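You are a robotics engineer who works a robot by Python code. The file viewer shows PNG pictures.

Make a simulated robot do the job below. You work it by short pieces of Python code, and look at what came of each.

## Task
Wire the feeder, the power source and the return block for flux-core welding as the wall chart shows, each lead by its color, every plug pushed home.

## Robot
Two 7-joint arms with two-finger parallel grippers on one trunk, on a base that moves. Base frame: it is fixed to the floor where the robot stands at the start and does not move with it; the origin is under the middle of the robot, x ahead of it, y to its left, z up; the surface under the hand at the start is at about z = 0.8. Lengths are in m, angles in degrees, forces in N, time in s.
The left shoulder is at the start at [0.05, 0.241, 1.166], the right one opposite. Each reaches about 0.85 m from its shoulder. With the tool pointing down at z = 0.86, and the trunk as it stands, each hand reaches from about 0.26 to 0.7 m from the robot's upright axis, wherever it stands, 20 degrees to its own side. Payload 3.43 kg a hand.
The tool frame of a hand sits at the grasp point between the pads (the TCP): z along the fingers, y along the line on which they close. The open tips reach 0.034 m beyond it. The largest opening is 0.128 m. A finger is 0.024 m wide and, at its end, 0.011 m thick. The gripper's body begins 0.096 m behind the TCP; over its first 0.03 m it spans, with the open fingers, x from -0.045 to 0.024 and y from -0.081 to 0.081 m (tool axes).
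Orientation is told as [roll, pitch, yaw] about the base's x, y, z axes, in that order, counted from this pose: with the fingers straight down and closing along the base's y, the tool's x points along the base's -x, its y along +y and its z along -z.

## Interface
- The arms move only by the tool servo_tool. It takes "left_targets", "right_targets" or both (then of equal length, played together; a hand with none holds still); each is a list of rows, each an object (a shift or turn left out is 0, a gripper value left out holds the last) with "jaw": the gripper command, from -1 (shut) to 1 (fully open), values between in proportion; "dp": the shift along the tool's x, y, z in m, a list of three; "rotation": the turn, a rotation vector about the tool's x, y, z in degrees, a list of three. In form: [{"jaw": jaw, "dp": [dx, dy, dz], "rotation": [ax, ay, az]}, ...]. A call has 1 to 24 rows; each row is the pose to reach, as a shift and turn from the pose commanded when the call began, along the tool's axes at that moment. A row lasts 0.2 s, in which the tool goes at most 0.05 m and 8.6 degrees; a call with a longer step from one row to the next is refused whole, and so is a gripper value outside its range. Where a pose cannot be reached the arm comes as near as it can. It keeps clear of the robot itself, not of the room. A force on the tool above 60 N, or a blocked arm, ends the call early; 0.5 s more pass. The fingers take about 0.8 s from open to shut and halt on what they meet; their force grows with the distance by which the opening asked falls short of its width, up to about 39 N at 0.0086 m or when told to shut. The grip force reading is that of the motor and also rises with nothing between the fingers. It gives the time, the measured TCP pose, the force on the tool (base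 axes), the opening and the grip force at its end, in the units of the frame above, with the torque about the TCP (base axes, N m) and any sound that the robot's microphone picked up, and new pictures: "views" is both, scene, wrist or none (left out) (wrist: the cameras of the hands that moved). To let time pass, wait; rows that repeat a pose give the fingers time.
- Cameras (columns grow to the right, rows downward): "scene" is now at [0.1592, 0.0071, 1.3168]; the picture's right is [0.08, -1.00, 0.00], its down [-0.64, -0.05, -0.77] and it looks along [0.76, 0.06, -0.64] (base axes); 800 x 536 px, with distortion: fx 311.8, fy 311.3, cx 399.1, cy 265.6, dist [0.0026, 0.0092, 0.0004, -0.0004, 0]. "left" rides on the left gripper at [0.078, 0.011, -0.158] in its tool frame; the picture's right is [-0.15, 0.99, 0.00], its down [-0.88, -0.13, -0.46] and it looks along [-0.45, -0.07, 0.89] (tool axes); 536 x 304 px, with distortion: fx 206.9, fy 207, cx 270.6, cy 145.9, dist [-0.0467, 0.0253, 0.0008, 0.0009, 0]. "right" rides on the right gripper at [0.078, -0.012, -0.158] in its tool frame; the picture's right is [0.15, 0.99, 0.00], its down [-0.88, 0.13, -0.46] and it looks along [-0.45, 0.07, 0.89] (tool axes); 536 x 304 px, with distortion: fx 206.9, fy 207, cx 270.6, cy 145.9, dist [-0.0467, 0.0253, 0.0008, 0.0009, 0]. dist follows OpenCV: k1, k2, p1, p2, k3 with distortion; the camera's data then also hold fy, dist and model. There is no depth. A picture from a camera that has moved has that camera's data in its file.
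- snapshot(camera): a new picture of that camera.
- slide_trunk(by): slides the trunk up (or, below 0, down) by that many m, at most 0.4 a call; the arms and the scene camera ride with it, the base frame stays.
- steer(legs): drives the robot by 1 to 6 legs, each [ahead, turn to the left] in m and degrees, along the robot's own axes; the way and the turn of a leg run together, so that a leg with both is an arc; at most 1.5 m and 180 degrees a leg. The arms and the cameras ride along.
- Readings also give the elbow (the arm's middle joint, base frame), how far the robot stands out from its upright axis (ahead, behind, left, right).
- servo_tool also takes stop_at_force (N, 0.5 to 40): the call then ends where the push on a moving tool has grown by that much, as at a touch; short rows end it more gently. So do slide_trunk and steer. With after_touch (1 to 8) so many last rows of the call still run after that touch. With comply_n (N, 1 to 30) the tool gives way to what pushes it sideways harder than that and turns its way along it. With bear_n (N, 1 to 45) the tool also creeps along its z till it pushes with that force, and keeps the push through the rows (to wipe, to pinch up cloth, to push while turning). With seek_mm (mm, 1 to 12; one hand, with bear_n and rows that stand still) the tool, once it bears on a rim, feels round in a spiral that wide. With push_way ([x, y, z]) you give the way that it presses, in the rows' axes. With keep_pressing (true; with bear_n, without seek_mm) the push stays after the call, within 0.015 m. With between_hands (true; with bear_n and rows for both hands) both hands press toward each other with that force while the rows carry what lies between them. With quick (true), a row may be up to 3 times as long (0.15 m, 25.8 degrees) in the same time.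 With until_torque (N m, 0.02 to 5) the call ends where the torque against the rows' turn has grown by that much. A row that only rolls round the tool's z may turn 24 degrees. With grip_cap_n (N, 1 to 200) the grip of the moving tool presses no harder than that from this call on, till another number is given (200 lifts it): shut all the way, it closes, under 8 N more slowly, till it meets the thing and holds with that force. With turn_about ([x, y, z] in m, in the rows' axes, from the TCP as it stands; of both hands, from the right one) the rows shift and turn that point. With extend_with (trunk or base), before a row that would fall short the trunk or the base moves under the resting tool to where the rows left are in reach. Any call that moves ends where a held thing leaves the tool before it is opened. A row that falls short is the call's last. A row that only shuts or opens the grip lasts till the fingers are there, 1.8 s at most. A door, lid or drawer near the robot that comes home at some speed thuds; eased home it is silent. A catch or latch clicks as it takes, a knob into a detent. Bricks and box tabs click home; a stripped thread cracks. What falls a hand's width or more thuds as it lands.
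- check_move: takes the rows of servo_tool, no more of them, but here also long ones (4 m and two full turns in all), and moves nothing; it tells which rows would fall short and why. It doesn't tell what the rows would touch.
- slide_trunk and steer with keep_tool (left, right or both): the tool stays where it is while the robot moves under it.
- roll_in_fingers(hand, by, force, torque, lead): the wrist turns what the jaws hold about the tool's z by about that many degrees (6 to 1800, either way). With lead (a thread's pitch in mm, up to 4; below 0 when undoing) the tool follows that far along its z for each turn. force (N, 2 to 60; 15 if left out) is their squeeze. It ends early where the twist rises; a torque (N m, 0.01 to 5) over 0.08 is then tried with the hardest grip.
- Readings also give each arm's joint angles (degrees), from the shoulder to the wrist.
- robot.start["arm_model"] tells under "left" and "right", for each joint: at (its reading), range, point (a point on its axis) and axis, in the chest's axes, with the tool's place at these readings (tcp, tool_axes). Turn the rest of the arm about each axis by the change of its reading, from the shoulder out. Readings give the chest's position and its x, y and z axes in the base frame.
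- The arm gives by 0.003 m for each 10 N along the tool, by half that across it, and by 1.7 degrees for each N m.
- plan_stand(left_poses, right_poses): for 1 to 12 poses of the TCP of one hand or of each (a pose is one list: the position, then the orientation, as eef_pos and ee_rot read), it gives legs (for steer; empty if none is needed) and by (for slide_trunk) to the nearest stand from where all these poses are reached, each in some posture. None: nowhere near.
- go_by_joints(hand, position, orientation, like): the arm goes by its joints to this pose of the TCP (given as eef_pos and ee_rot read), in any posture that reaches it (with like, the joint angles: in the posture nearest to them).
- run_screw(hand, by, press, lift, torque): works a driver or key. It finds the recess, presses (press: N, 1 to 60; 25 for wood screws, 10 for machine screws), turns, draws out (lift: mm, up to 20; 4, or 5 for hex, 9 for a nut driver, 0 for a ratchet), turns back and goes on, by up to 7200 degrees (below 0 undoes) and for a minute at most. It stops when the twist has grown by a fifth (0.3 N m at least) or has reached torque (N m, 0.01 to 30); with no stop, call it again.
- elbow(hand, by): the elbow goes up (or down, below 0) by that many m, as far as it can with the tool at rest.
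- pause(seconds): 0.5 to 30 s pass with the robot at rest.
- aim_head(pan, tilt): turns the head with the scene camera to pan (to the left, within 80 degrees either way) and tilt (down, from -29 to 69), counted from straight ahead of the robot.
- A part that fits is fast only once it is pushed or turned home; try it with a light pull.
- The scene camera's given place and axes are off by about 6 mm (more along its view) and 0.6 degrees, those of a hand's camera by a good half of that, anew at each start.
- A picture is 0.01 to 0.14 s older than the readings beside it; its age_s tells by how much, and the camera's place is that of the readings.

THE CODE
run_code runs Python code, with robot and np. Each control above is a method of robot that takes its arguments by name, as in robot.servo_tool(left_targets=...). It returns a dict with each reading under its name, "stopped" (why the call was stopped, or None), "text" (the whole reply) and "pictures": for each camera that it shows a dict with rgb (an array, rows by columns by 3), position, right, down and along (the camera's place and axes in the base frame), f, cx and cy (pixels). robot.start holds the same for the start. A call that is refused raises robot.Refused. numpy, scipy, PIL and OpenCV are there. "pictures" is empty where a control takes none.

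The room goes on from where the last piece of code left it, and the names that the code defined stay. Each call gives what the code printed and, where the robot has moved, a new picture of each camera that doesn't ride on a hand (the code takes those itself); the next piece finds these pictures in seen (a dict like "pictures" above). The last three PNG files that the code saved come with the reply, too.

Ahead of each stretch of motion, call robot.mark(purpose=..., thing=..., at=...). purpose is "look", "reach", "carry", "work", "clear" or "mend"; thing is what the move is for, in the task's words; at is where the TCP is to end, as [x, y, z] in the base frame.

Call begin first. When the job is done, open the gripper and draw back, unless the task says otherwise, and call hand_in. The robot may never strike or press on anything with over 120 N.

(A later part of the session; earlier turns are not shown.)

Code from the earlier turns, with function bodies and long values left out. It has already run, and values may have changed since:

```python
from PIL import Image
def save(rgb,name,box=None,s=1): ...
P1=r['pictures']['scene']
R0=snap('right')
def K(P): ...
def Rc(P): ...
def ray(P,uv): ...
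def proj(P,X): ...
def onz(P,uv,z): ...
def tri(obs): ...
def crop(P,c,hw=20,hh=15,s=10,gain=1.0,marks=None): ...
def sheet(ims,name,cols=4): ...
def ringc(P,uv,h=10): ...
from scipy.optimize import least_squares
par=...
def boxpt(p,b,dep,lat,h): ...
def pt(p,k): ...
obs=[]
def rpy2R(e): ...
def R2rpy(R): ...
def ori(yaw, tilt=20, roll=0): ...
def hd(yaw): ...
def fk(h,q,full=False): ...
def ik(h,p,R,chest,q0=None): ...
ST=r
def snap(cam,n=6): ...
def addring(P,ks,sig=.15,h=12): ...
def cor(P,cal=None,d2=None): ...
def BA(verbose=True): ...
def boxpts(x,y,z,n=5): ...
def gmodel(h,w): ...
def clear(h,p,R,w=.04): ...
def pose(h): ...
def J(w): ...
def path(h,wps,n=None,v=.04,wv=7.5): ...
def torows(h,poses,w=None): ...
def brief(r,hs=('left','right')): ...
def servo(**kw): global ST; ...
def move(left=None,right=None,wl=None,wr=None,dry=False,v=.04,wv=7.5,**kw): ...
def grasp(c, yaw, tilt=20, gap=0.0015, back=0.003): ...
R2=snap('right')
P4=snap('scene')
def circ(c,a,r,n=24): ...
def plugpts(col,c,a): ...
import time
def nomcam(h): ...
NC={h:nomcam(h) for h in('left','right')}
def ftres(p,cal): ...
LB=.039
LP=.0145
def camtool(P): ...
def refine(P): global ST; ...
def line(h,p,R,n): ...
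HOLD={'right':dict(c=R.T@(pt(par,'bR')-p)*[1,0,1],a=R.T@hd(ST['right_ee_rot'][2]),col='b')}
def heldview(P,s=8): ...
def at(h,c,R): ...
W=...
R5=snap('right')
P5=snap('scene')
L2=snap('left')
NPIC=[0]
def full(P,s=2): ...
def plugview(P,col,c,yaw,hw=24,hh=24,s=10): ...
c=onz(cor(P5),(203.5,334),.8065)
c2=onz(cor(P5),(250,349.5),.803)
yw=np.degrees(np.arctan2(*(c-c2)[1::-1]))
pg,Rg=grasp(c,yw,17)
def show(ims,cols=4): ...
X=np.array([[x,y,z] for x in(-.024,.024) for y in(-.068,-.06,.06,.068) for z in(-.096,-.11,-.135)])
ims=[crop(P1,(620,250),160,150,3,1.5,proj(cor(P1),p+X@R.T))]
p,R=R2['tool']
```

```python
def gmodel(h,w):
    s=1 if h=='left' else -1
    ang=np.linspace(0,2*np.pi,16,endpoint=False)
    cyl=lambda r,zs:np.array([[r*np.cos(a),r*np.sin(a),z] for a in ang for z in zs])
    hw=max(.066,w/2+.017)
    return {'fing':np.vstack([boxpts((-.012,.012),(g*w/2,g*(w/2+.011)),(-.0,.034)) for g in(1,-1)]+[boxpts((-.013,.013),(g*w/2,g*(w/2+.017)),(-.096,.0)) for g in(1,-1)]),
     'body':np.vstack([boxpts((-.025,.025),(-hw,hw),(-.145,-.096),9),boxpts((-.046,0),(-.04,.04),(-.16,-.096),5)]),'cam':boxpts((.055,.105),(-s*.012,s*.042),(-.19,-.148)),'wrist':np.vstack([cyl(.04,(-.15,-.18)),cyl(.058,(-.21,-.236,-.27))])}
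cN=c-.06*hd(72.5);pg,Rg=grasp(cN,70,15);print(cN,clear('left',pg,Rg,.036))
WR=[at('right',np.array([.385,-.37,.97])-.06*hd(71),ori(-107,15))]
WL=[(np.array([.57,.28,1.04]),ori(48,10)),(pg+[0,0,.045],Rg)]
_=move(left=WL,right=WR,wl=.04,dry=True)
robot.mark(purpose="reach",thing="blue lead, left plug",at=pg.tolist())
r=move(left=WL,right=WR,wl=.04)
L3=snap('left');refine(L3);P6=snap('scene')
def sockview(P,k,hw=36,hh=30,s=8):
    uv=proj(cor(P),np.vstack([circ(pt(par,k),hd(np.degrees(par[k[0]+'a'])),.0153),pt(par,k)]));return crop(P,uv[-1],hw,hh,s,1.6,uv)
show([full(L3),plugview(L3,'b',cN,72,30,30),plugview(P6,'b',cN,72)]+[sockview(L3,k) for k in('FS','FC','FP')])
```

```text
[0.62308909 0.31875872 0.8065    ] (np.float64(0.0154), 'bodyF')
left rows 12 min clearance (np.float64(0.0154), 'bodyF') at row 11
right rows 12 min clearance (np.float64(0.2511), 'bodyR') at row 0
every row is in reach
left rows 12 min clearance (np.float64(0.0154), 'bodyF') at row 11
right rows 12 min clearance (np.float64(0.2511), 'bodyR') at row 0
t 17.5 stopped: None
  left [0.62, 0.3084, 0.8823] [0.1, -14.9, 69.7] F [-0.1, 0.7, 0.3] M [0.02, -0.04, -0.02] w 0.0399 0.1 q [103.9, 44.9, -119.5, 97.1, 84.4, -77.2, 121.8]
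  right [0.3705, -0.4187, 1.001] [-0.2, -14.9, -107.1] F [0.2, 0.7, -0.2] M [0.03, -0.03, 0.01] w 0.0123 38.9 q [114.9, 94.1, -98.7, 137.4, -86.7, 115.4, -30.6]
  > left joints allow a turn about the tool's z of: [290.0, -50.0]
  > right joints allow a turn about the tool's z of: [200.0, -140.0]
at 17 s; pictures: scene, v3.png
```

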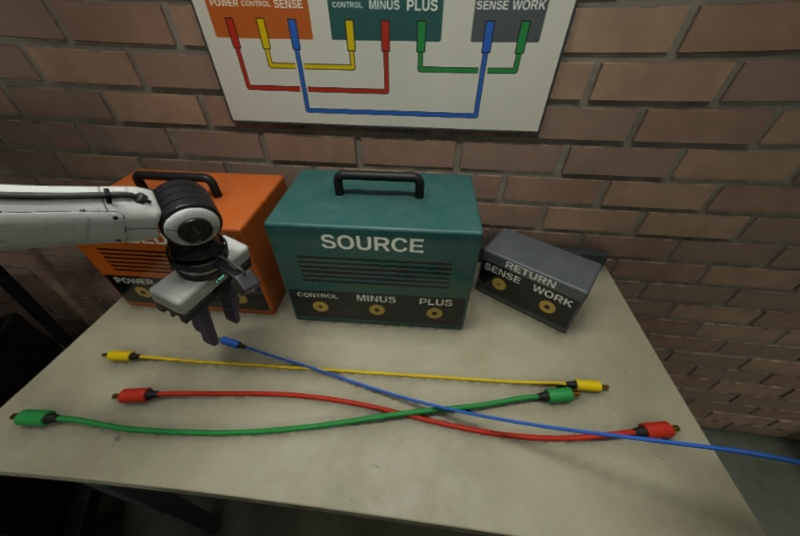

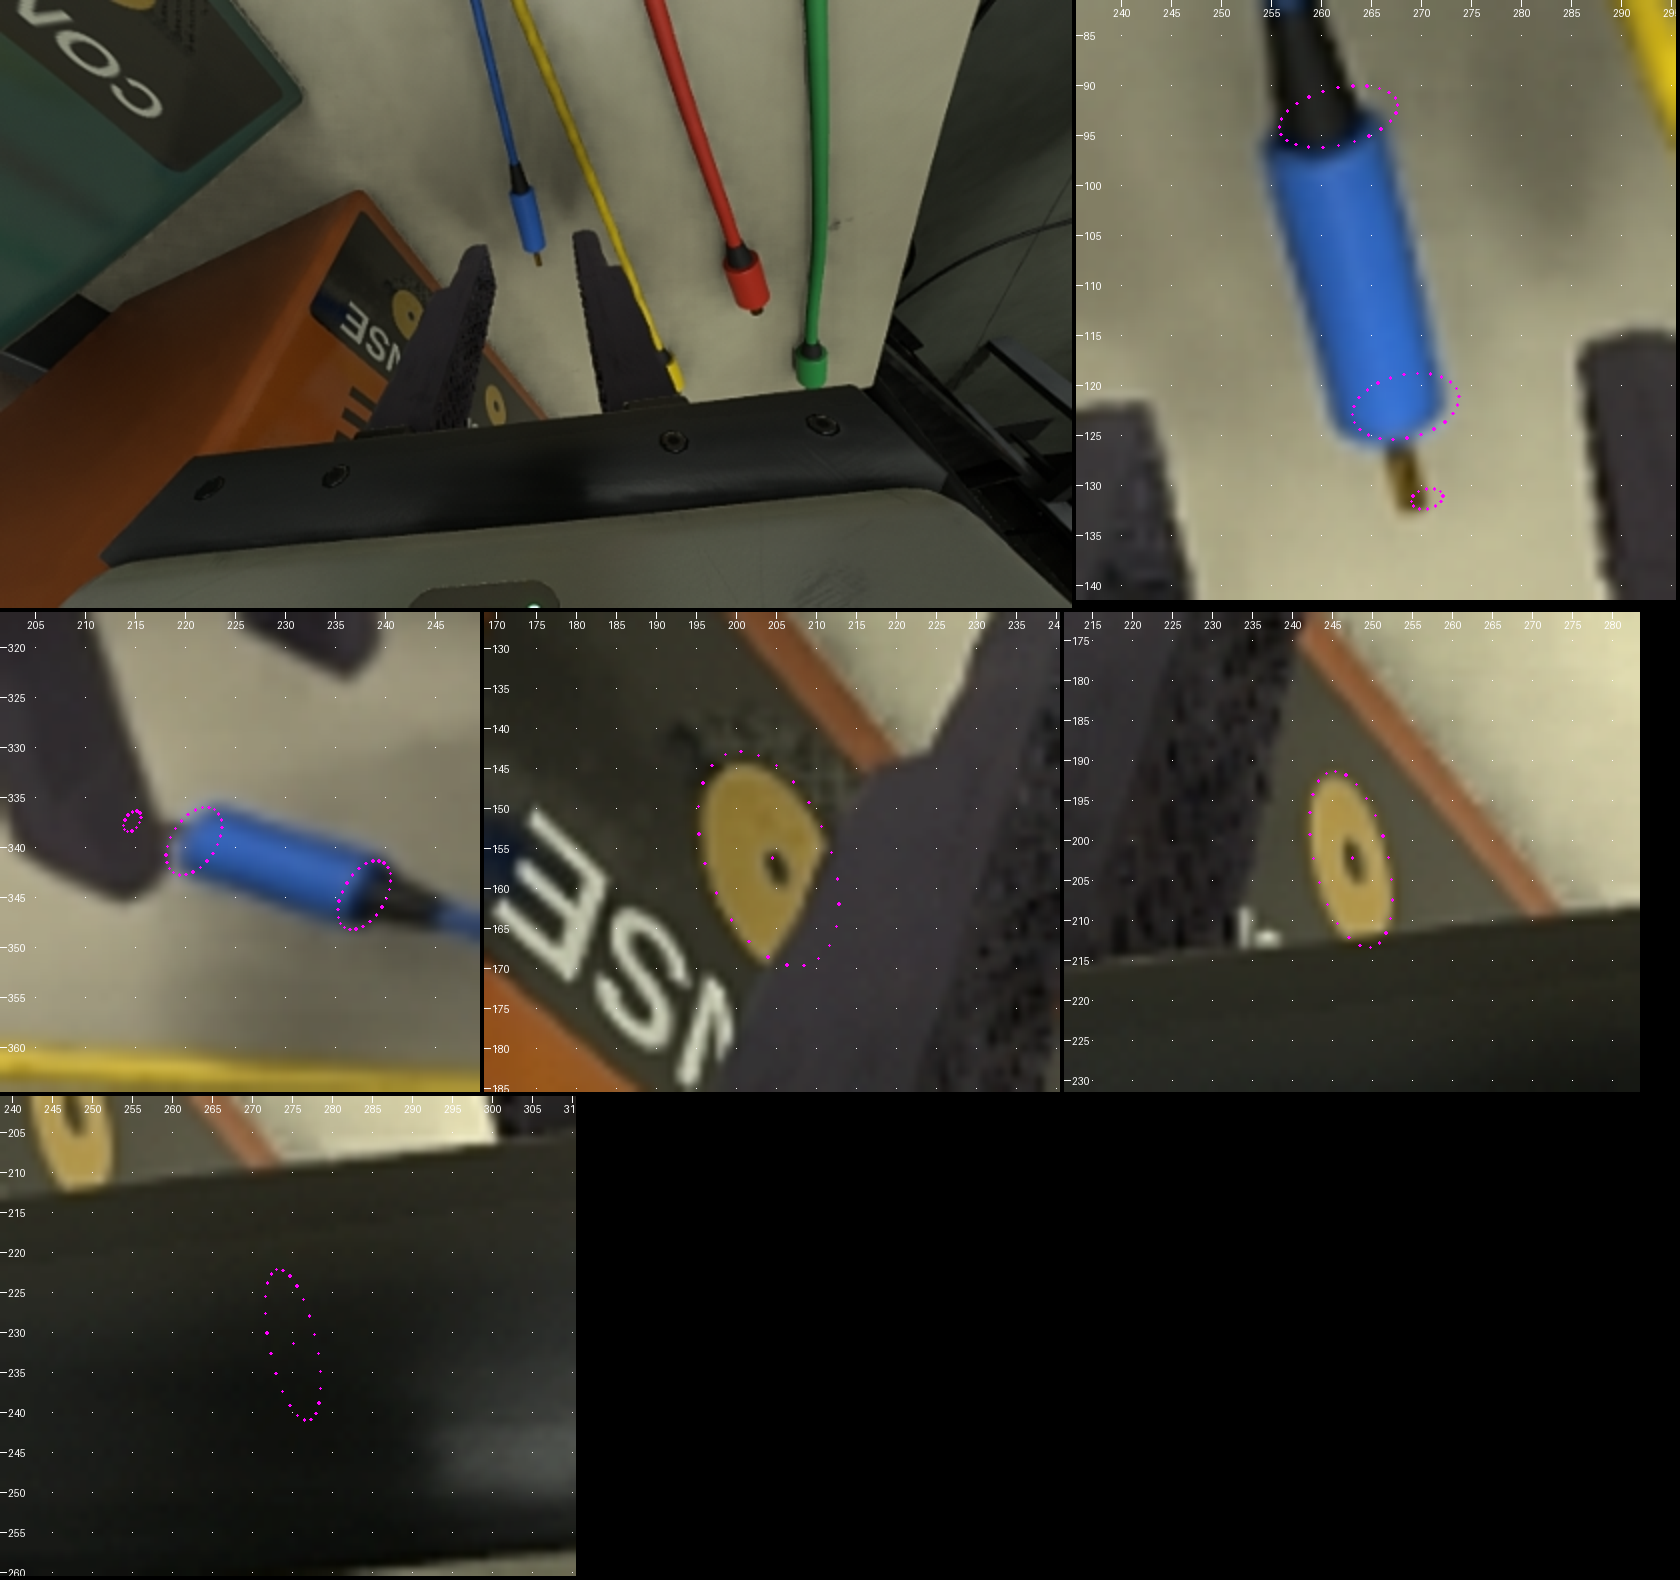

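```python
uvp=proj(cor(L3),cN)+[-1.5,1.3]
obs.append((L3,'FS',np.array([205,157.5]),.4));obs.append((L3,'FC',np.array([247.9,202.8]),.4));BA()
cN=onz(cor(L3),uvp,par['zt']+.0065);print(cN)
def pick(D,w=.034):
    # D: hand -> (colour, centre, yaw, tilt)
    G={h:grasp(c,yw,t,gap=.0002) for h,(col,c,yw,t) in D.items()}
    r=servo(**{h+'_targets':torows(h,line(h,*G[h],3),w) for h in D},stop_at_force=3)
    for h in D: assert abs(pose(h)[0][2]-G[h][0][2])<.003,'stopped high'
    r=servo(**{h+'_targets':[{'jaw':-1}] for h in D})
    ims=[]
    for h,(col,c,yw,t) in D.items():
        P=snap(h);refine(P);p,R=pose(h);HOLD[h]=dict(c=R.T@(c-p)*[1,0,1],a=R.T@hd(ST[h+'_ee_rot'][2]),col=col);print(h,HOLD[h]);ims.append(heldview(P))
    show(ims)
pick({'left':('b',cN,71.5,15)})
```

```text
rms 0.46 max 1.89
zt=0.8002(0.6) Fx=0.7079(1.1) Fy=0.4163(1.1) Fa=-0.0854(2.4) Fw=0.3174(1.5) Fd=0.2011(3.0) Fh=0.2157(0.9) Fs=0.1005(0.4) Fz=0.0480(0.7) Sx=0.6702(0.8) Sy=0.0411(0.5) Sa=-0.0741(2.2) Sw=0.3365(1.2) Sd=0.1976(4.2) Sh=0.2370(1.0) Ss=0.1101(0.2) Sz=0.0483(0.6) Rx=0.7097(0.9) Ry=-0.2493(0.7) Ra=-0.6685(3.5) Rw=0.1962(1.0) Rd=0.0966(2.3) Rh=0.1165(1.1) Rs=0.1001(0.4) Rz=0.0483(0.7)
scene [4.6 2.4 4.7] [ 0.2  -0.07 -0.02]
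left [ 3.9 -3.   3.4] [-0.41  0.07 -0.03]
right [ 0.8  0.5 -5.6] [-0.08 -0.27 -0.05]
[0.62511003 0.31859733 0.80665587]
t 19.8 stopped: None
  left [0.6226, 0.3075, 0.8374] [0.3, -15.0, 71.7] F [0.8, 0.2, -0.1] M [0.03, 0.01, -0.01] w 0.0343 0.1 q [98.1, 42.7, -120.0, 93.4, 81.5, -73.5, 124.5]
  > left joints allow a turn about the tool's z of: [290.0, -50.0]
t 20.5 stopped: None
  left [0.6226, 0.3073, 0.8374] [0.2, -15.0, 71.7] F [0.5, 0.6, 0.9] M [0.01, -0.04, 0.02] w 0.0124 39.1 q [98.1, 42.7, -120.0, 93.5, 81.5, -73.6, 124.5]
  > left_mean force: [0.16, -0.06, 0.24]
  > right_mean force: [0.05, -0.07, -0.41]
  > left joints allow a turn about the tool's z of: [290.0, -50.0]
left {'c': array([-0.00345074,  0.        ,  0.03282216]), 'a': array([-0.96583542, -0.00122124,  0.25915332]), 'col': 'b'}
at 21 s; pictures: scene, v4.png
```

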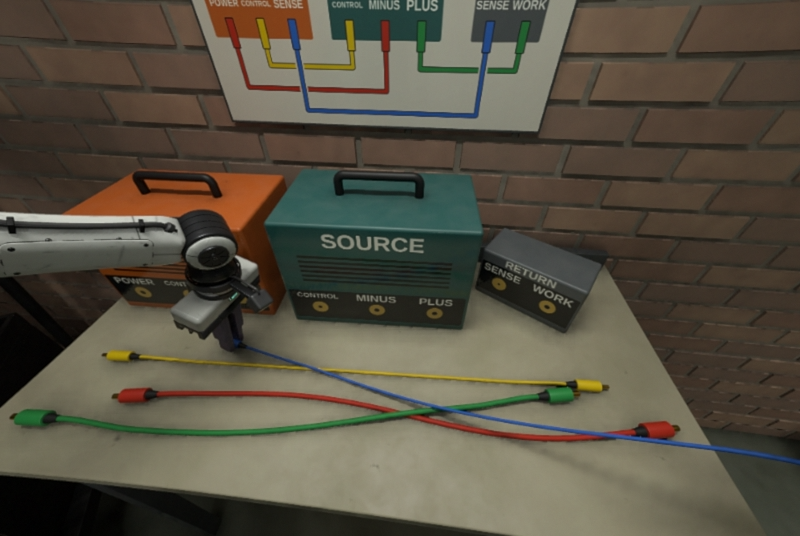

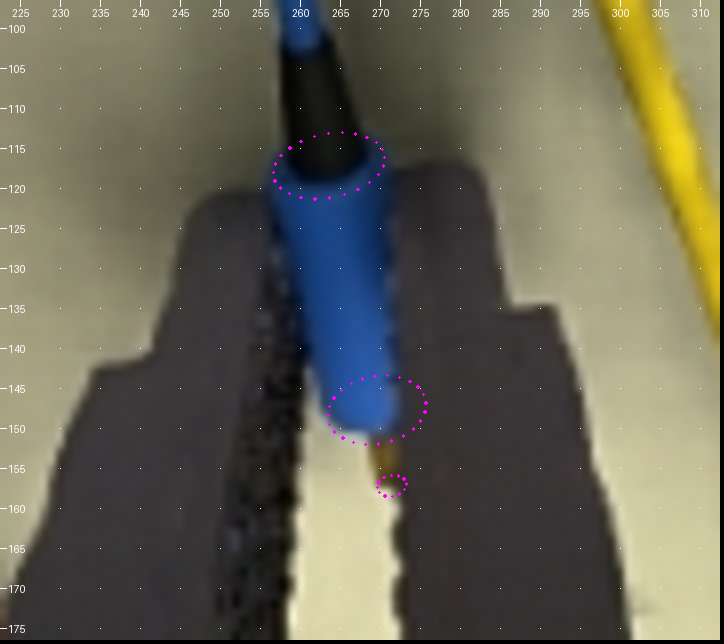

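```python
HOLD['left']['c']=HOLD['left']['c']-.0015*HOLD['left']['a']+[0,-.0003,0]
def syaw(k): return np.degrees(par[k[0]+'a'])
def htilt(h): a=HOLD[h]['a'];return np.degrees(np.arctan2(a[2],-a[0]))
def before(h,k,d,roll=0):
    # pin tip d before the socket's face
    return at(h,pt(par,k)-(d+LP+LB/2)*hd(syaw(k)),ori(syaw(k),htilt(h),roll))
WL=[at('left',(.62,.315,.845),ori(55,15)),at('left',(.63,.32,.858),ori(15,15)),before('left','FS',.012)]
WR=[at('right',(.53,-.385,.98),ori(-88,15,8)),at('right',(.605,-.26,.93),ori(-60,15,25)),at('right',(.66,-.195,.865),ori(-43,15,35)),before('right','RS',.012,35)]
PP=move(left=WL,right=WR,dry=True,v=.035)
print([round(float(np.linalg.norm(a[0]-b[0])),3) for a,b in zip(PP['left'],PP['right'])],np.linalg.norm(pose('left')[0]-pose('right')[0]))
print([clear('right',*a,.013) for a in PP['right'][-8:]])
```

```text
left rows 15 min clearance (np.float64(0.0146), 'bodyF') at row 0
right rows 15 min clearance (np.float64(0.0287), 'bodyS') at row 14
every row is in reach
[0.778, 0.761, 0.744, 0.727, 0.708, 0.688, 0.662, 0.633, 0.604, 0.578, 0.555, 0.536, 0.521, 0.513, 0.511] 0.7853865431110976
[(np.float64(0.0736), 'fingR'), (np.float64(0.066), 'fingR'), (np.float64(0.0649), 'fingR'), (np.float64(0.0645), 'fingR'), (np.float64(0.0661), 'fingR'), (np.float64(0.0468), 'fingS'), (np.float64(0.0336), 'fingS'), (np.float64(0.0287), 'bodyS')]
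at 21 s; pictures: scene
```

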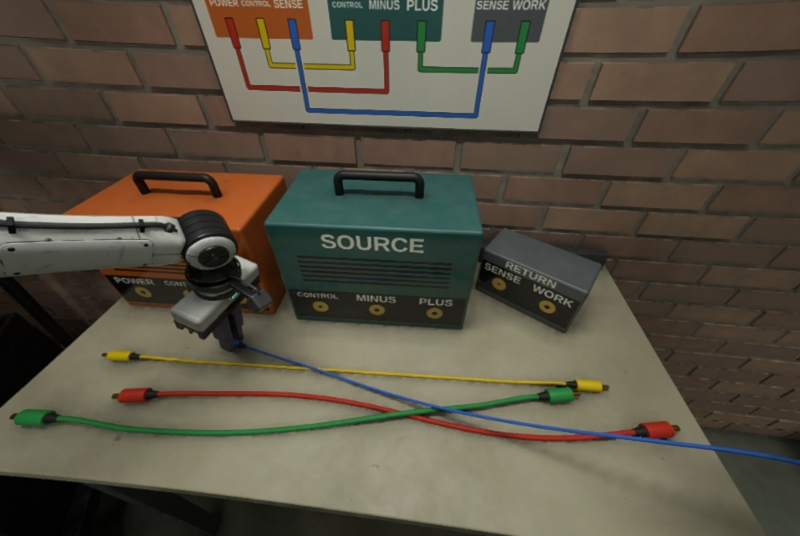

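```python
robot.mark(purpose="carry",thing="blue lead to the feeder's and the return block's SENSE sockets",at=WL[-1][0].tolist())
r=move(left=WL,right=WR,v=.035)
L4=snap('left');refine(L4);R6=snap('right');refine(R6);P7=snap('scene')
def heldworld(h):
    p,R=pose(h);H=HOLD[h];return p+R@H['c'],R@H['a']
def insview(P,k,h=None,hw=36,hh=42,s=10):
    h=h or P['cam'];H=HOLD[h]
    a=proj(cor(NC[h]),plugpts(H['col'],H['c'],H['a'])) if P['cam']==h else proj(cor(P),plugpts(H['col'],*heldworld(h)))
    b=proj(cor(P),np.vstack([circ(pt(par,k),hd(syaw(k)),.0153),pt(par,k)]));return crop(P,(a.mean(0)+b[-1])/2,hw,hh,s,1.7,np.vstack([a,b]))
def tiperr(h,k):
    c,a=heldworld(h);t=c+a*(LB/2+LP)-pt(par,k);n=hd(syaw(k));l=np.cross([0,0,1],n);return (np.array([t@n,t@l,t[2]])*1000).round(1),np.degrees([a@l,a[2]]).round(1)
print(tiperr('left','FS'),tiperr('right','RS'))
show([insview(L4,'FS'),insview(R6,'RS'),insview(P7,'FS','left',32,26),insview(P7,'RS','right',32,26)])
show([full(L4),full(R6)])
```

```text
left rows 15 min clearance (np.float64(0.0146), 'bodyF') at row 0
right rows 15 min clearance (np.float64(0.0287), 'bodyS') at row 14
t 24.0 stopped: None
  left [0.6406, 0.3214, 0.8791] [-0.1, -15.6, -4.7] F [0.4, -0.3, 0.3] M [0.01, 0.01, -0.04] w 0.0124 39.3 q [104.2, 57.5, -119.6, 100.1, 84.5, -59.0, 39.2]
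  right [0.6824, -0.1864, 0.8745] [36.4, -12.5, -47.1] F [-1.4, 0.4, -1.0] M [-0.03, -0.02, -0.01] w 0.0123 39.2 q [87.6, 52.6, -106.5, 106.5, -123.7, 41.3, -66.5]
  > left joints allow a turn about the tool's z of: [210.0, -130.0]
  > right joints allow a turn about the tool's z of: [300.0, -130.0]
(array([-13.1,   0.3,  -0. ]), array([0. , 0.6])) (array([-14.2,   0.4,   1.1]), array([0.2, 0.1]))
at 24 s; pictures: scene, v5.png, v6.png
```

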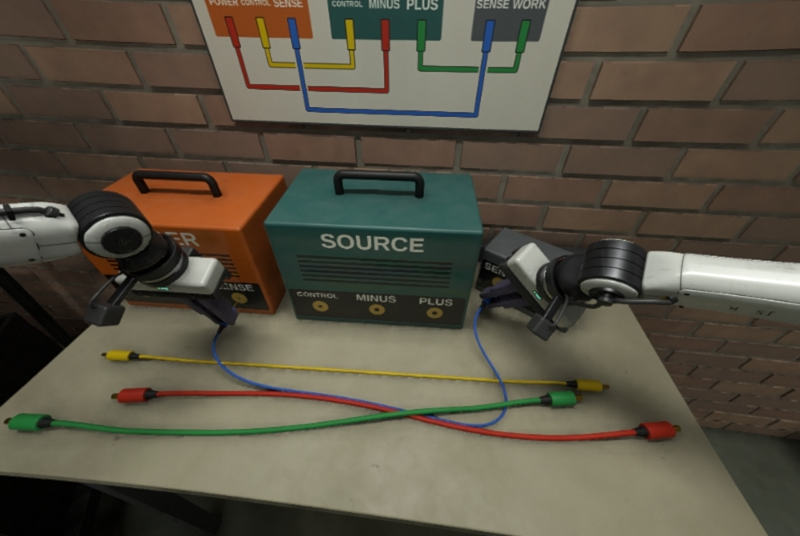

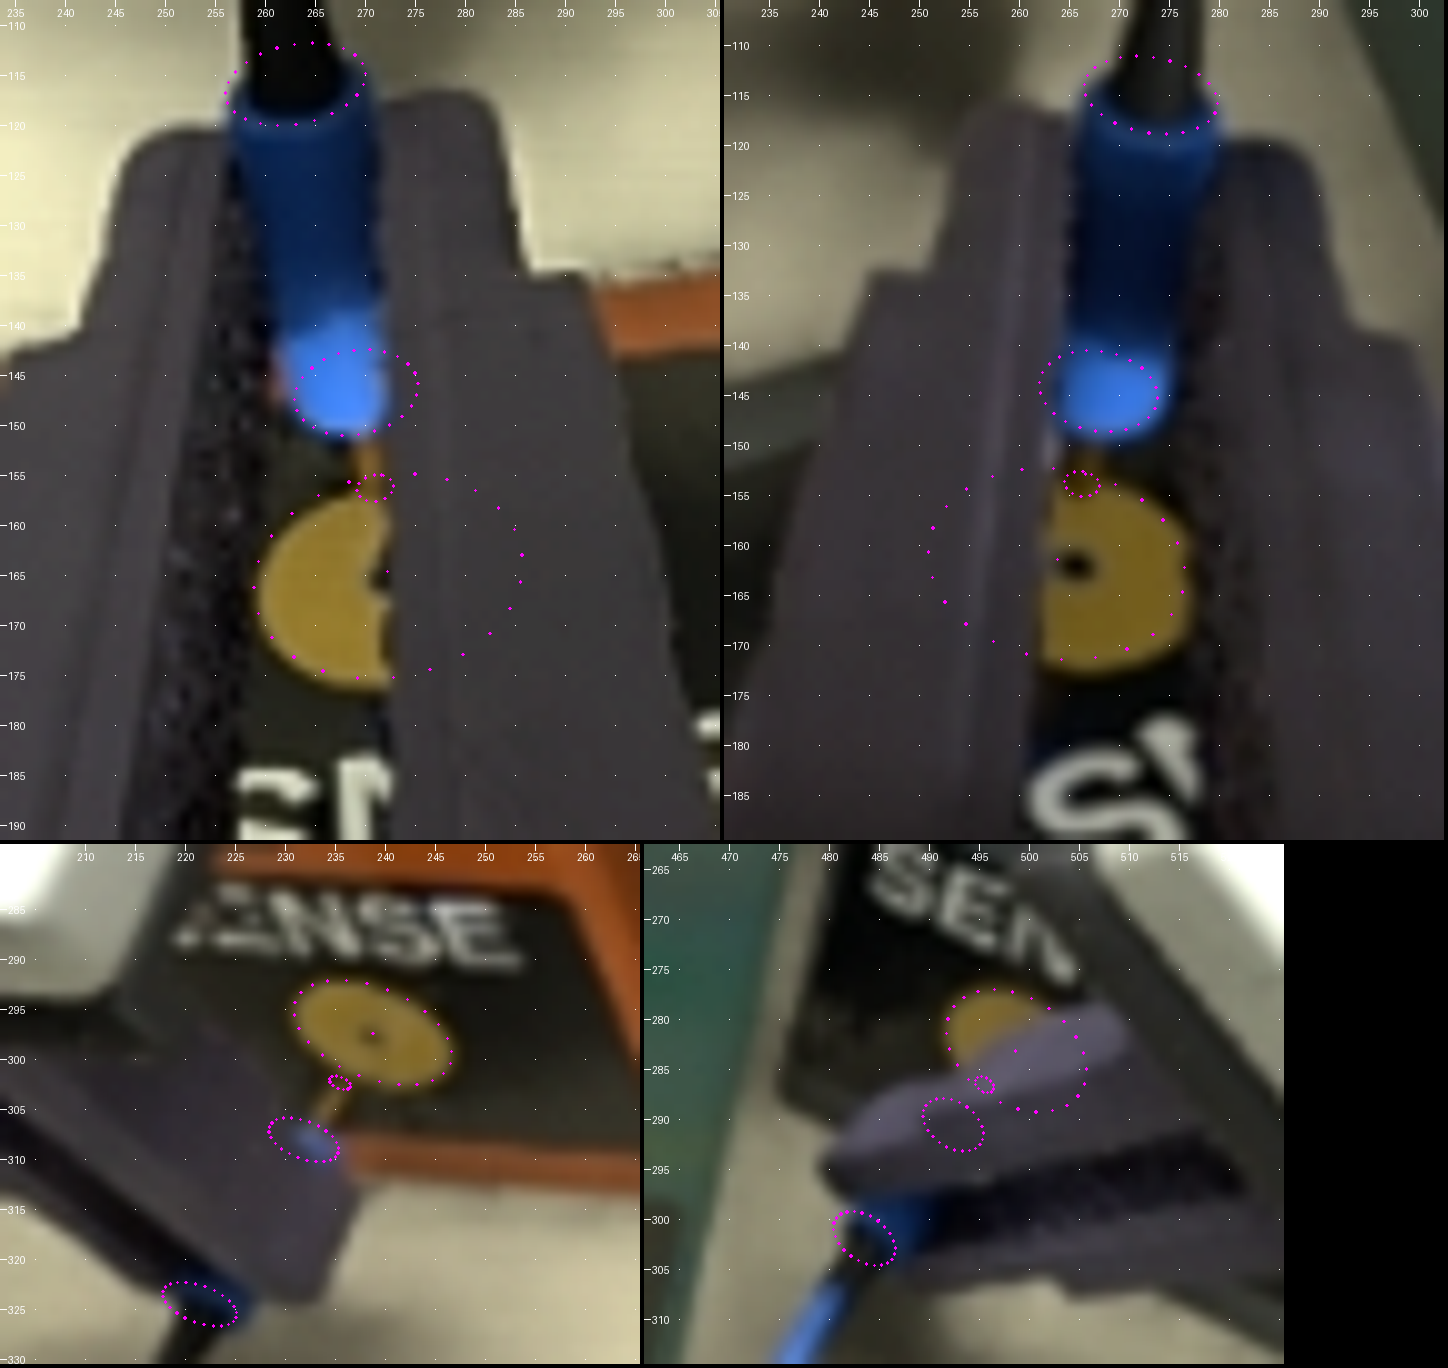

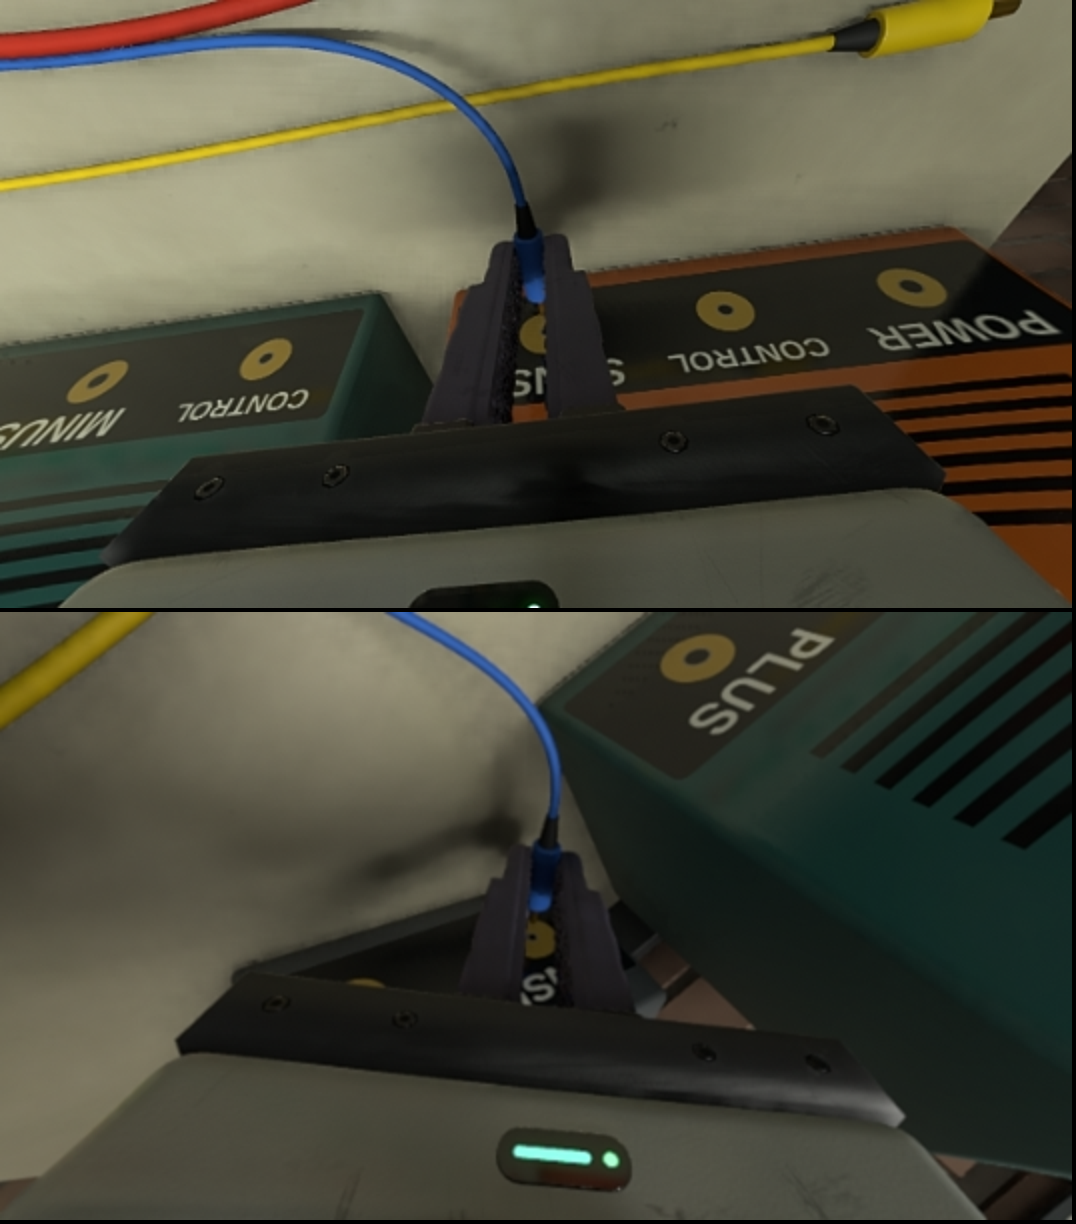

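```python
def ringfit(P,k,rr=.0153):
    # fit the ring's outer edge on the face plane; returns the pixel of its true centre
    C=cor(P);n=hd(syaw(k));l=np.cross([0,0,1],n);u=np.array([0,0,1.]);c=pt(par,k);img=P['rgb'][...,0].astype(np.float32);E=[]
    yel=img-P['rgb'][...,2]
    from scipy.ndimage import map_coordinates
    for t in np.linspace(0,2*np.pi,48,endpoint=False):
        rs=np.linspace(.010,.020,41);uv=proj(C,c+np.outer(rs,np.cos(t)*l+np.sin(t)*u))
        if uv.min()<1 or uv[:,0].max()>img.shape[1]-2 or uv[:,1].max()>img.shape[0]-2: continue
        v=map_coordinates(img,uv.T[::-1],order=1);yv=map_coordinates(yel,uv.T[::-1],order=1)
        hi=v[:8].mean();lo=v[-8:].min()
        if yv[:8].mean()<.45*hi or hi<1.5*lo: continue
        m=(hi+lo)/2;i=np.argmax(v<m)
        if i==0: continue
        r_=np.interp(m,[v[i],v[i-1]],[rs[i],rs[i-1]]);E.append([r_*np.cos(t),r_*np.sin(t)])
    E=np.array(E);s=least_squares(lambda x:np.r_[np.linalg.norm(E-x[:2],axis=1)-x[2],(x[2]-rr)*2],[0,0,rr],loss='cauchy',f_scale=.0002,x_scale=.001)
    print(k,len(E),(s.x*1000).round(2),end='; ')
    return proj(C,c+s.x[0]*l+s.x[1]*u)
for k in('FC','FP','SC','SM'): obs.append((L4,k,ringfit(L4,k),.25))
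obs.append((R6,'SP',ringfit(R6,'SP'),.3));obs.append((R6,'RS',np.array([265.6,162.]),.3))
for k in('RS','RW'): print(ringfit(R2,k))
BA()
def tiperr2(P,k):
    # socket as seen in this very picture, against the held pin (both in the camera's frame)
    h=P['cam'];H=HOLD[h];C=cor(P);N=cor(NC[h]);R=Rc(C)@Rc(N).T;p=C['position']-R@N['position']
    a=R@H['a'];t=p+R@H['c']+a*(LB/2+LP)-pt(par,k);n=hd(syaw(k));l=np.cross([0,0,1],n);return np.array([t@n,t@l,t[2]])
print(tiperr('left','FS'),tiperr2(L4,'FS')*1000);print(tiperr('right','RS'),tiperr2(R6,'RS')*1000)
```

```text
FC 48 [-0.81  1.52 14.99]; FP 48 [-1.62  1.43 15.01]; SC 48 [ 1.37  1.48 15.04]; SM 48 [ 1.72  1.49 15.05]; SP 48 [-0.22  2.84 15.11]; RS 48 [-0.18  0.81 15.2 ]; [448.01853863  64.42950765]
RW 48 [-0.45  0.58 15.29]; [345.79581614 135.13652103]
rms 0.47 max 1.93
zt=0.8007(0.7) Fx=0.7084(0.9) Fy=0.4164(0.7) Fa=-0.0857(2.2) Fw=0.3175(1.4) Fd=0.2010(3.0) Fh=0.2160(0.8) Fs=0.1005(0.3) Fz=0.0483(0.7) Sx=0.6706(0.5) Sy=0.0412(0.4) Sa=-0.0744(1.9) Sw=0.3365(1.1) Sd=0.1978(4.2) Sh=0.2372(1.0) Ss=0.1102(0.2) Sz=0.0486(0.6) Rx=0.7101(0.8) Ry=-0.2492(0.6) Ra=-0.6687(3.4) Rw=0.1962(1.0) Rd=0.0966(2.3) Rh=0.1167(1.1) Rs=0.1001(0.3) Rz=0.0485(0.6)
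scene [4.5 1.9 4.5] [ 0.22 -0.07 -0.01]
left [ 3.7 -3.1  2.8] [-0.46  0.11 -0.02]
right [ 0.7  0.5 -6. ] [-0.13 -0.27 -0.05]
(array([-13.5,   0.1,  -0.8]), array([0. , 0.6])) [-13.87323915   0.50366602  -1.60211492]
(array([-14.4,   0.1,   0.4]), array([0.3, 0.1])) [-14.31949406  -0.98215943  -0.09049241]
at 24 s; pictures: none, as the robot has not moved
```

```python
def feed(h,k,e,force=8,over=.002):
    n=hd(syaw(k));l=np.cross([0,0,1],n);p,R=pose(h);lat=-e[1]*l-e[2]*np.array([0,0,1.])
    D=[lat+n*(-e[0]-.005),lat+n*(-e[0]-.002)]+[lat+n*(-e[0]+d) for d in np.linspace(0,LP+over,7)]
    robot.mark(purpose="work",thing=f"{dict(b='blue',y='yellow',r='red',g='green')[HOLD[h]['col']]} plug into {NAME[k]}",at=(p+lat+n*(LP-e[0])).tolist())
    r=servo(**{h+'_targets':[{'dp':(R.T@d).tolist()} for d in D]},stop_at_force=force)
    P=snap(h);refine(P);print(tiperr(h,k));return P
NAME={'FP':'feeder POWER','FC':'feeder CONTROL','FS':'feeder SENSE','SC':'source CONTROL','SM':'source MINUS','SP':'source PLUS','RS':'return SENSE','RW':'return WORK'}
L5=feed('left','FS',np.array([-.0138,.0002,-.0011]));P8=snap('scene')
show([insview(L5,'FS'),insview(P8,'FS','left',32,26)])
```

```text
t 26.4 stopped: stopped in row 9 (left hand): the force on the tool changed by as much as was asked; the commanded pose now lies on the row's line, as far along as the tool got
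  left [0.6628, 0.3189, 0.8815] [0.2, -14.8, -5.0] F [0.4, 0.2, -0.1] M [0.02, 0.0, 0.02] w 0.0124 39.3 q [103.9, 53.3, -119.7, 93.9, 88.0, -58.9, 36.2]
  > left joints allow a turn about the tool's z of: [200.0, -130.0]
  > stopped in row 9 (left hand): the force on the tool changed by as much as was asked; the commanded pose now lies on the row's line, as far along as the tool got
(array([ 8.7, -1.2,  2. ]), array([-0.1, -0.2]))
at 26 s; pictures: scene, v7.png
```

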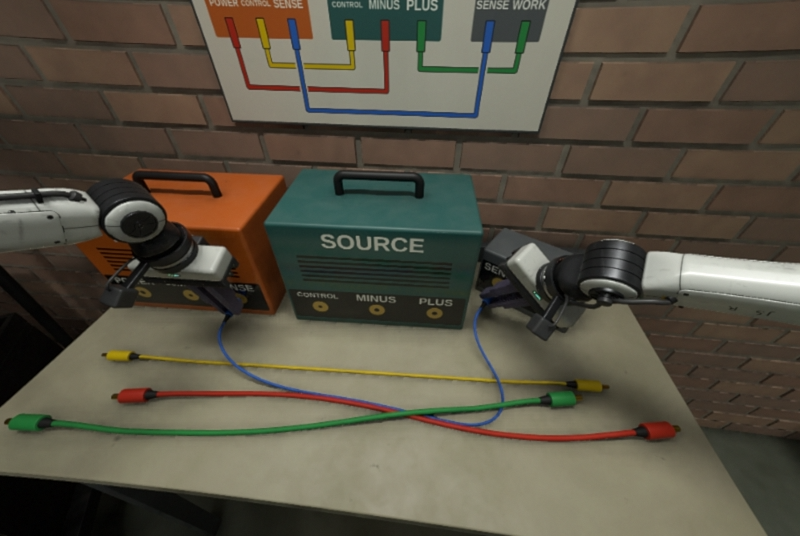

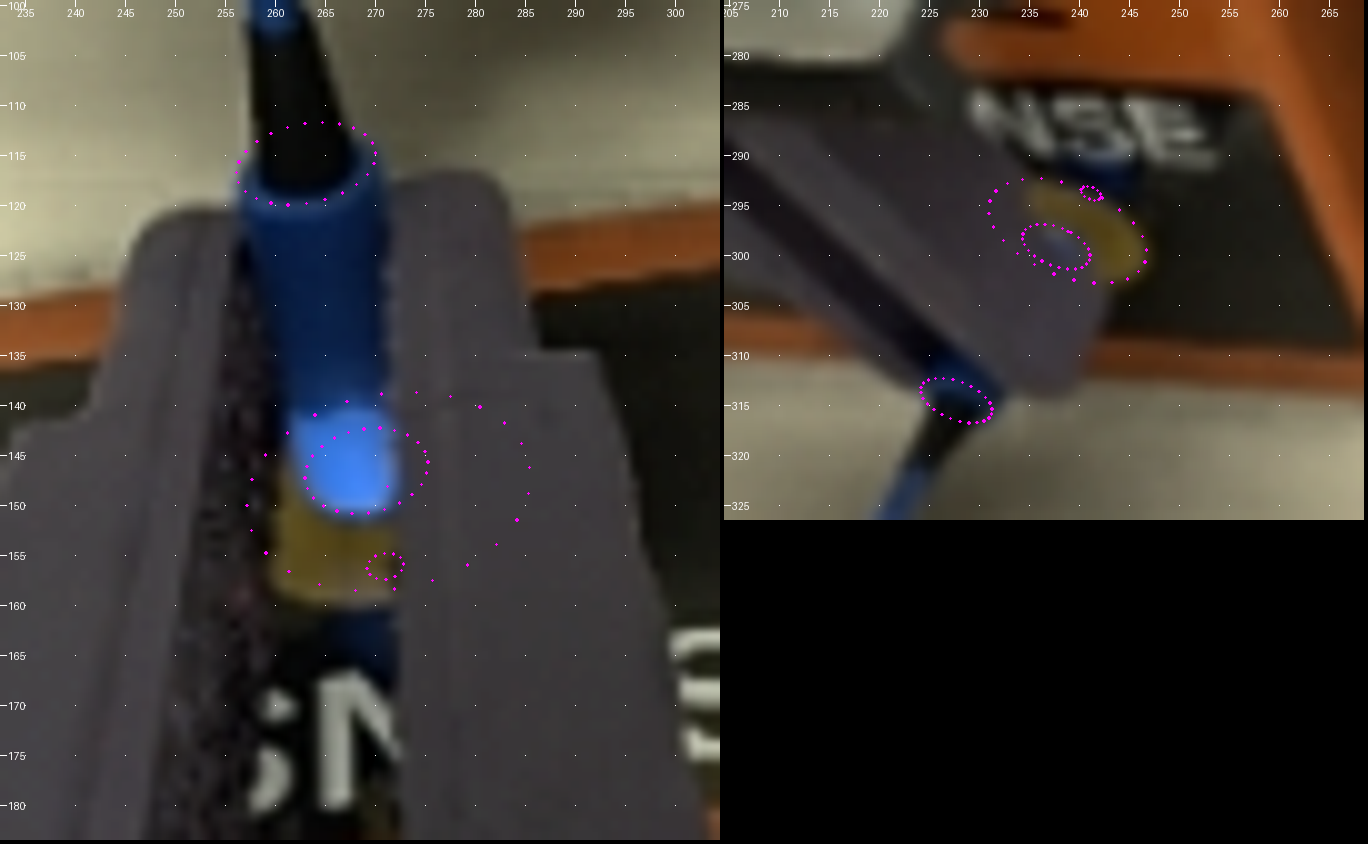

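```python
def press(h,k,d=.012,force=22,step=.001):
    p,R=pose(h);n=R.T@hd(syaw(k));N=int(round(d/step))
    r=servo(**{h+'_targets':[{'dp':(n*step*(i+1)).tolist()} for i in range(N)]},stop_at_force=force)
    P=snap(h);refine(P);print(tiperr(h,k));return P
L6=press('left','FS');P8=snap('scene')
show([insview(L6,'FS'),insview(P8,'FS','left',32,26)])
```

```text
t 29.1 stopped: None
  left [0.6689, 0.3183, 0.8814] [0.1, -14.5, -4.9] F [-14.3, 0.5, 5.1] M [-0.03, 0.21, 0.0] w 0.0124 39.3 q [103.1, 52.0, -119.0, 91.5, 89.3, -59.3, 34.7]
  > left joints allow a turn about the tool's z of: [200.0, -130.0]
  > heard: snap
(array([14.5, -1.2,  1.2]), array([-0.1, -0.6]))
at 29 s; pictures: scene, v8.png
```

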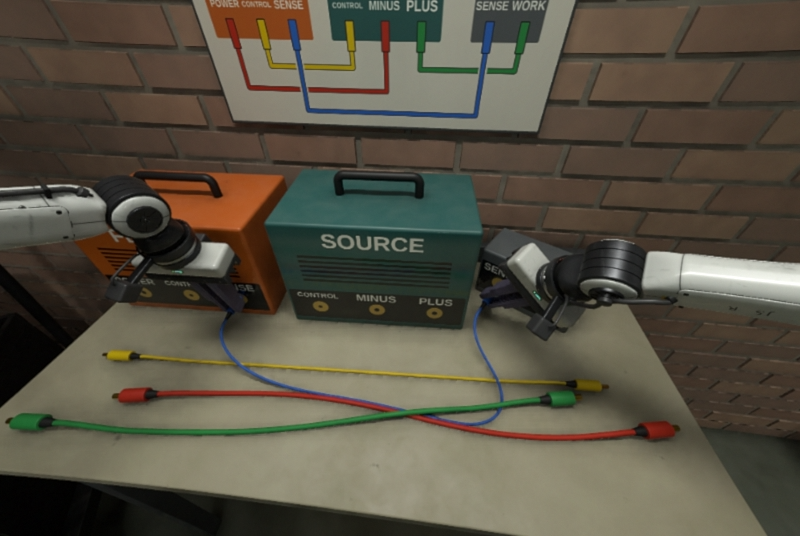

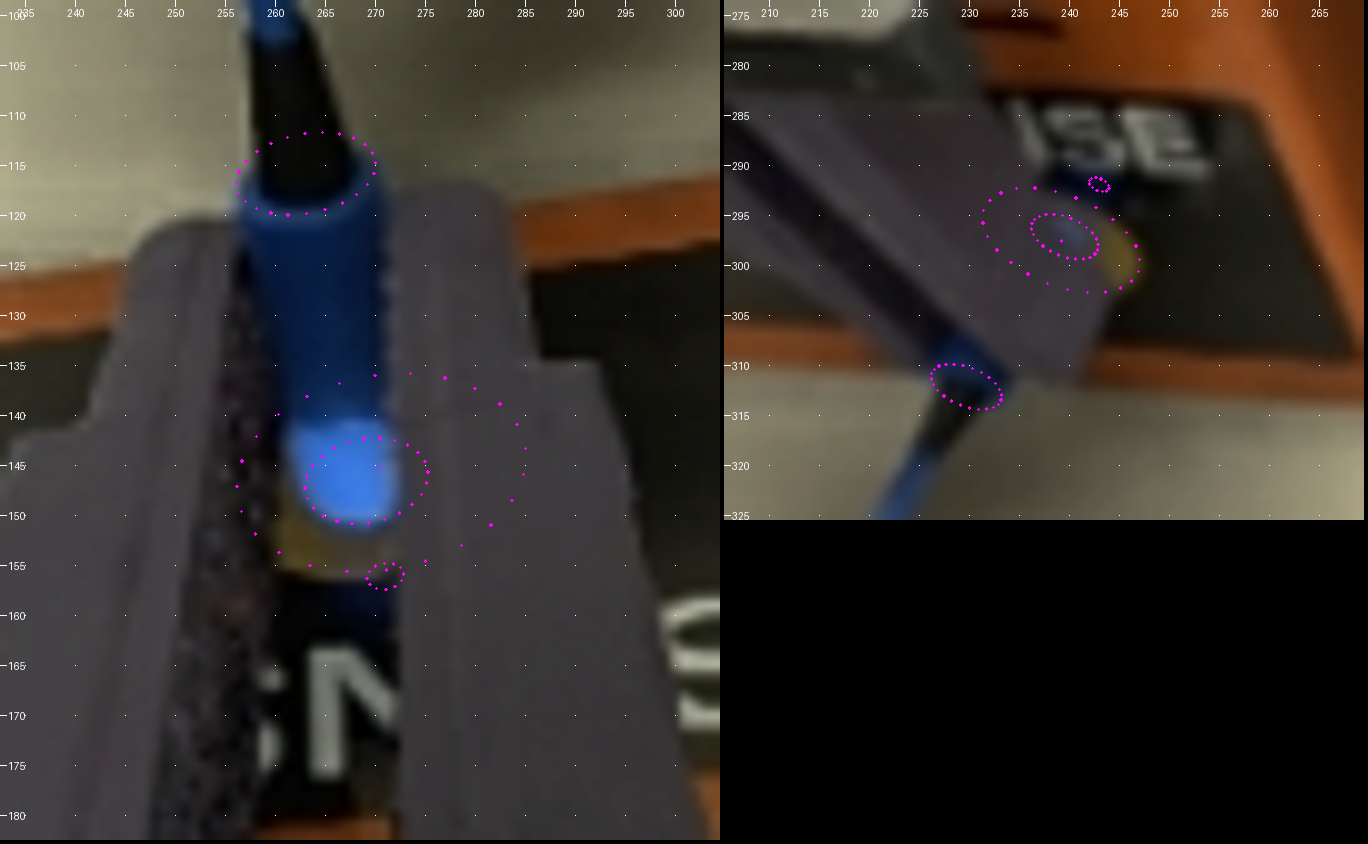

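```python
def tug(h,k,d):
    p,R=pose(h);n=R.T@hd(syaw(k))
    r=servo(**{h+'_targets':[{'dp':(-n*d*t).tolist()} for t in(.5,.85,1,1,1)]})
    P=snap(h,3);refine(P);print(tiperr(h,k));return P
L7=tug('left','FS',.0072)
```

```text
t 30.2 stopped: None
  left [0.6685, 0.3184, 0.8809] [0.1, -15.4, -5.1] F [-0.4, -1.3, 1.5] M [-0.03, 0.0, -0.01] w 0.0124 38.5 q [103.2, 52.9, -119.0, 92.8, 88.1, -58.6, 35.5]
  > left_mean force: [-0.74, -1.68, 1.33]
  > right_mean force: [-0.12, -0.18, -0.46]
  > left joints allow a turn about the tool's z of: [200.0, -130.0]
(array([14.3, -0.9,  1.7]), array([-0.2,  0.3]))
at 30 s; pictures: scene
```

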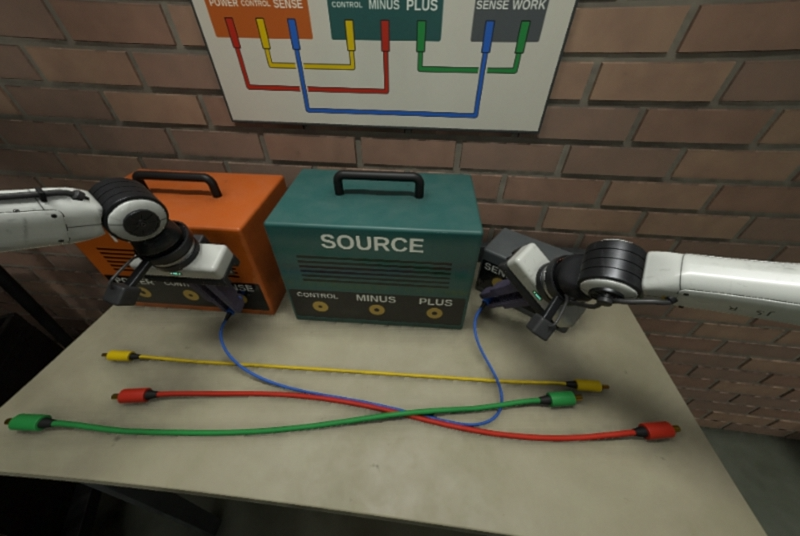

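```python
L7=tug('left','FS',.002)
```

```text
t 31.3 stopped: None
  left [0.6684, 0.3191, 0.8814] [0.0, -15.5, -5.1] F [3.7, -3.2, -0.1] M [-0.07, -0.05, -0.06] w 0.0124 39.0 q [103.2, 53.2, -119.0, 93.2, 87.8, -58.4, 35.7]
  > left_mean force: [4.13, -2.34, -1.08]
  > right_mean force: [0.08, -0.14, -0.26]
  > left joints allow a turn about the tool's z of: [200.0, -130.0]
(array([13.6, -0.8,  1.5]), array([-0.3,  0.5]))
at 31 s; pictures: scene
```

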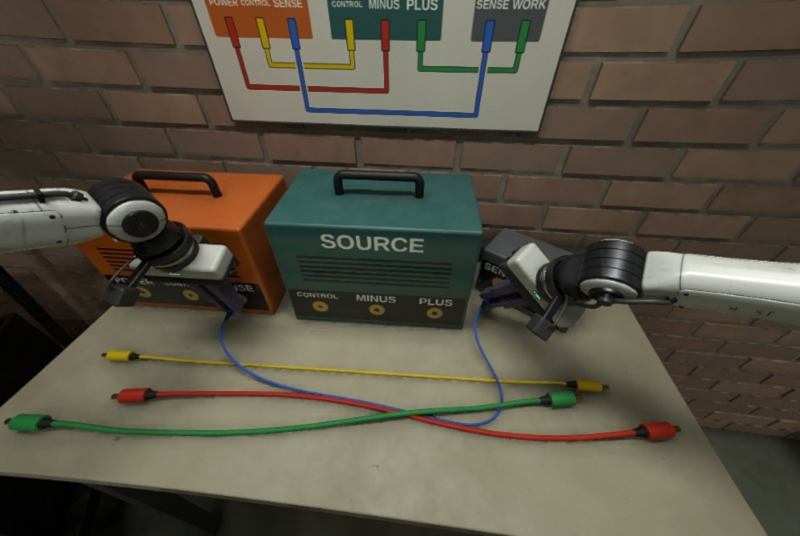

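```python
def release(h,k,w=.036):
    p,R=pose(h);n=R.T@hd(syaw(k))
    robot.mark(purpose="clear",thing=f"plug in {NAME[k]}",at=p.tolist())
    return servo(**{h+'_targets':[{'jaw':J(w)}]})
release('left','FS')
L8=snap('left');refine(L8)
def feed(h,k,e,force=7,depth=.008):
    n=hd(syaw(k));l=np.cross([0,0,1],n);p,R=pose(h);lat=-e[1]*l-e[2]*np.array([0,0,1.])
    D=[lat+n*(-e[0]-.005),lat+n*(-e[0]-.002)]+[lat+n*(-e[0]+d) for d in np.linspace(0,depth,5)]
    robot.mark(purpose="work",thing=f"{dict(b='blue',y='yellow',r='red',g='green')[HOLD[h]['col']]} plug into {NAME[k]}",at=(p+lat+n*(LP-e[0])).tolist())
    r=servo(**{h+'_targets':[{'dp':(R.T@d).tolist()} for d in D]},stop_at_force=force)
    P=snap(h);refine(P);print(tiperr(h,k));return P
R7=feed('right','RS',np.array([-.0143,-.0006,.0001]));P8=snap('scene')
show([insview(L8,'FS'),insview(R7,'RS'),insview(P8,'RS','right',32,26)])
```

```text
t 32.5 stopped: None
  left [0.6675, 0.319, 0.8804] [0.0, -15.5, -5.1] F [0.4, -0.6, 0.1] M [0.02, -0.02, 0.01] w 0.035 0.1 q [103.2, 53.3, -119.0, 93.3, 87.7, -58.4, 35.8]
  > left_mean force: [0.79, -0.52, 0.05]
  > right_mean force: [0.16, 0.02, -0.66]
  > left joints allow a turn about the tool's z of: [200.0, -130.0]
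t 34.6 stopped: None
  right [0.698, -0.199, 0.8739] [36.3, -12.3, -46.8] F [-5.1, 2.6, -0.2] M [0.03, 0.08, 0.09] w 0.0123 38.8 q [87.9, 52.2, -106.7, 102.1, -118.6, 39.1, -72.4]
  > right joints allow a turn about the tool's z of: [310.0, -130.0]
(array([4.8, 0.7, 0.2]), array([ 0.5, -0.1]))
at 35 s; pictures: scene, v9.png
```

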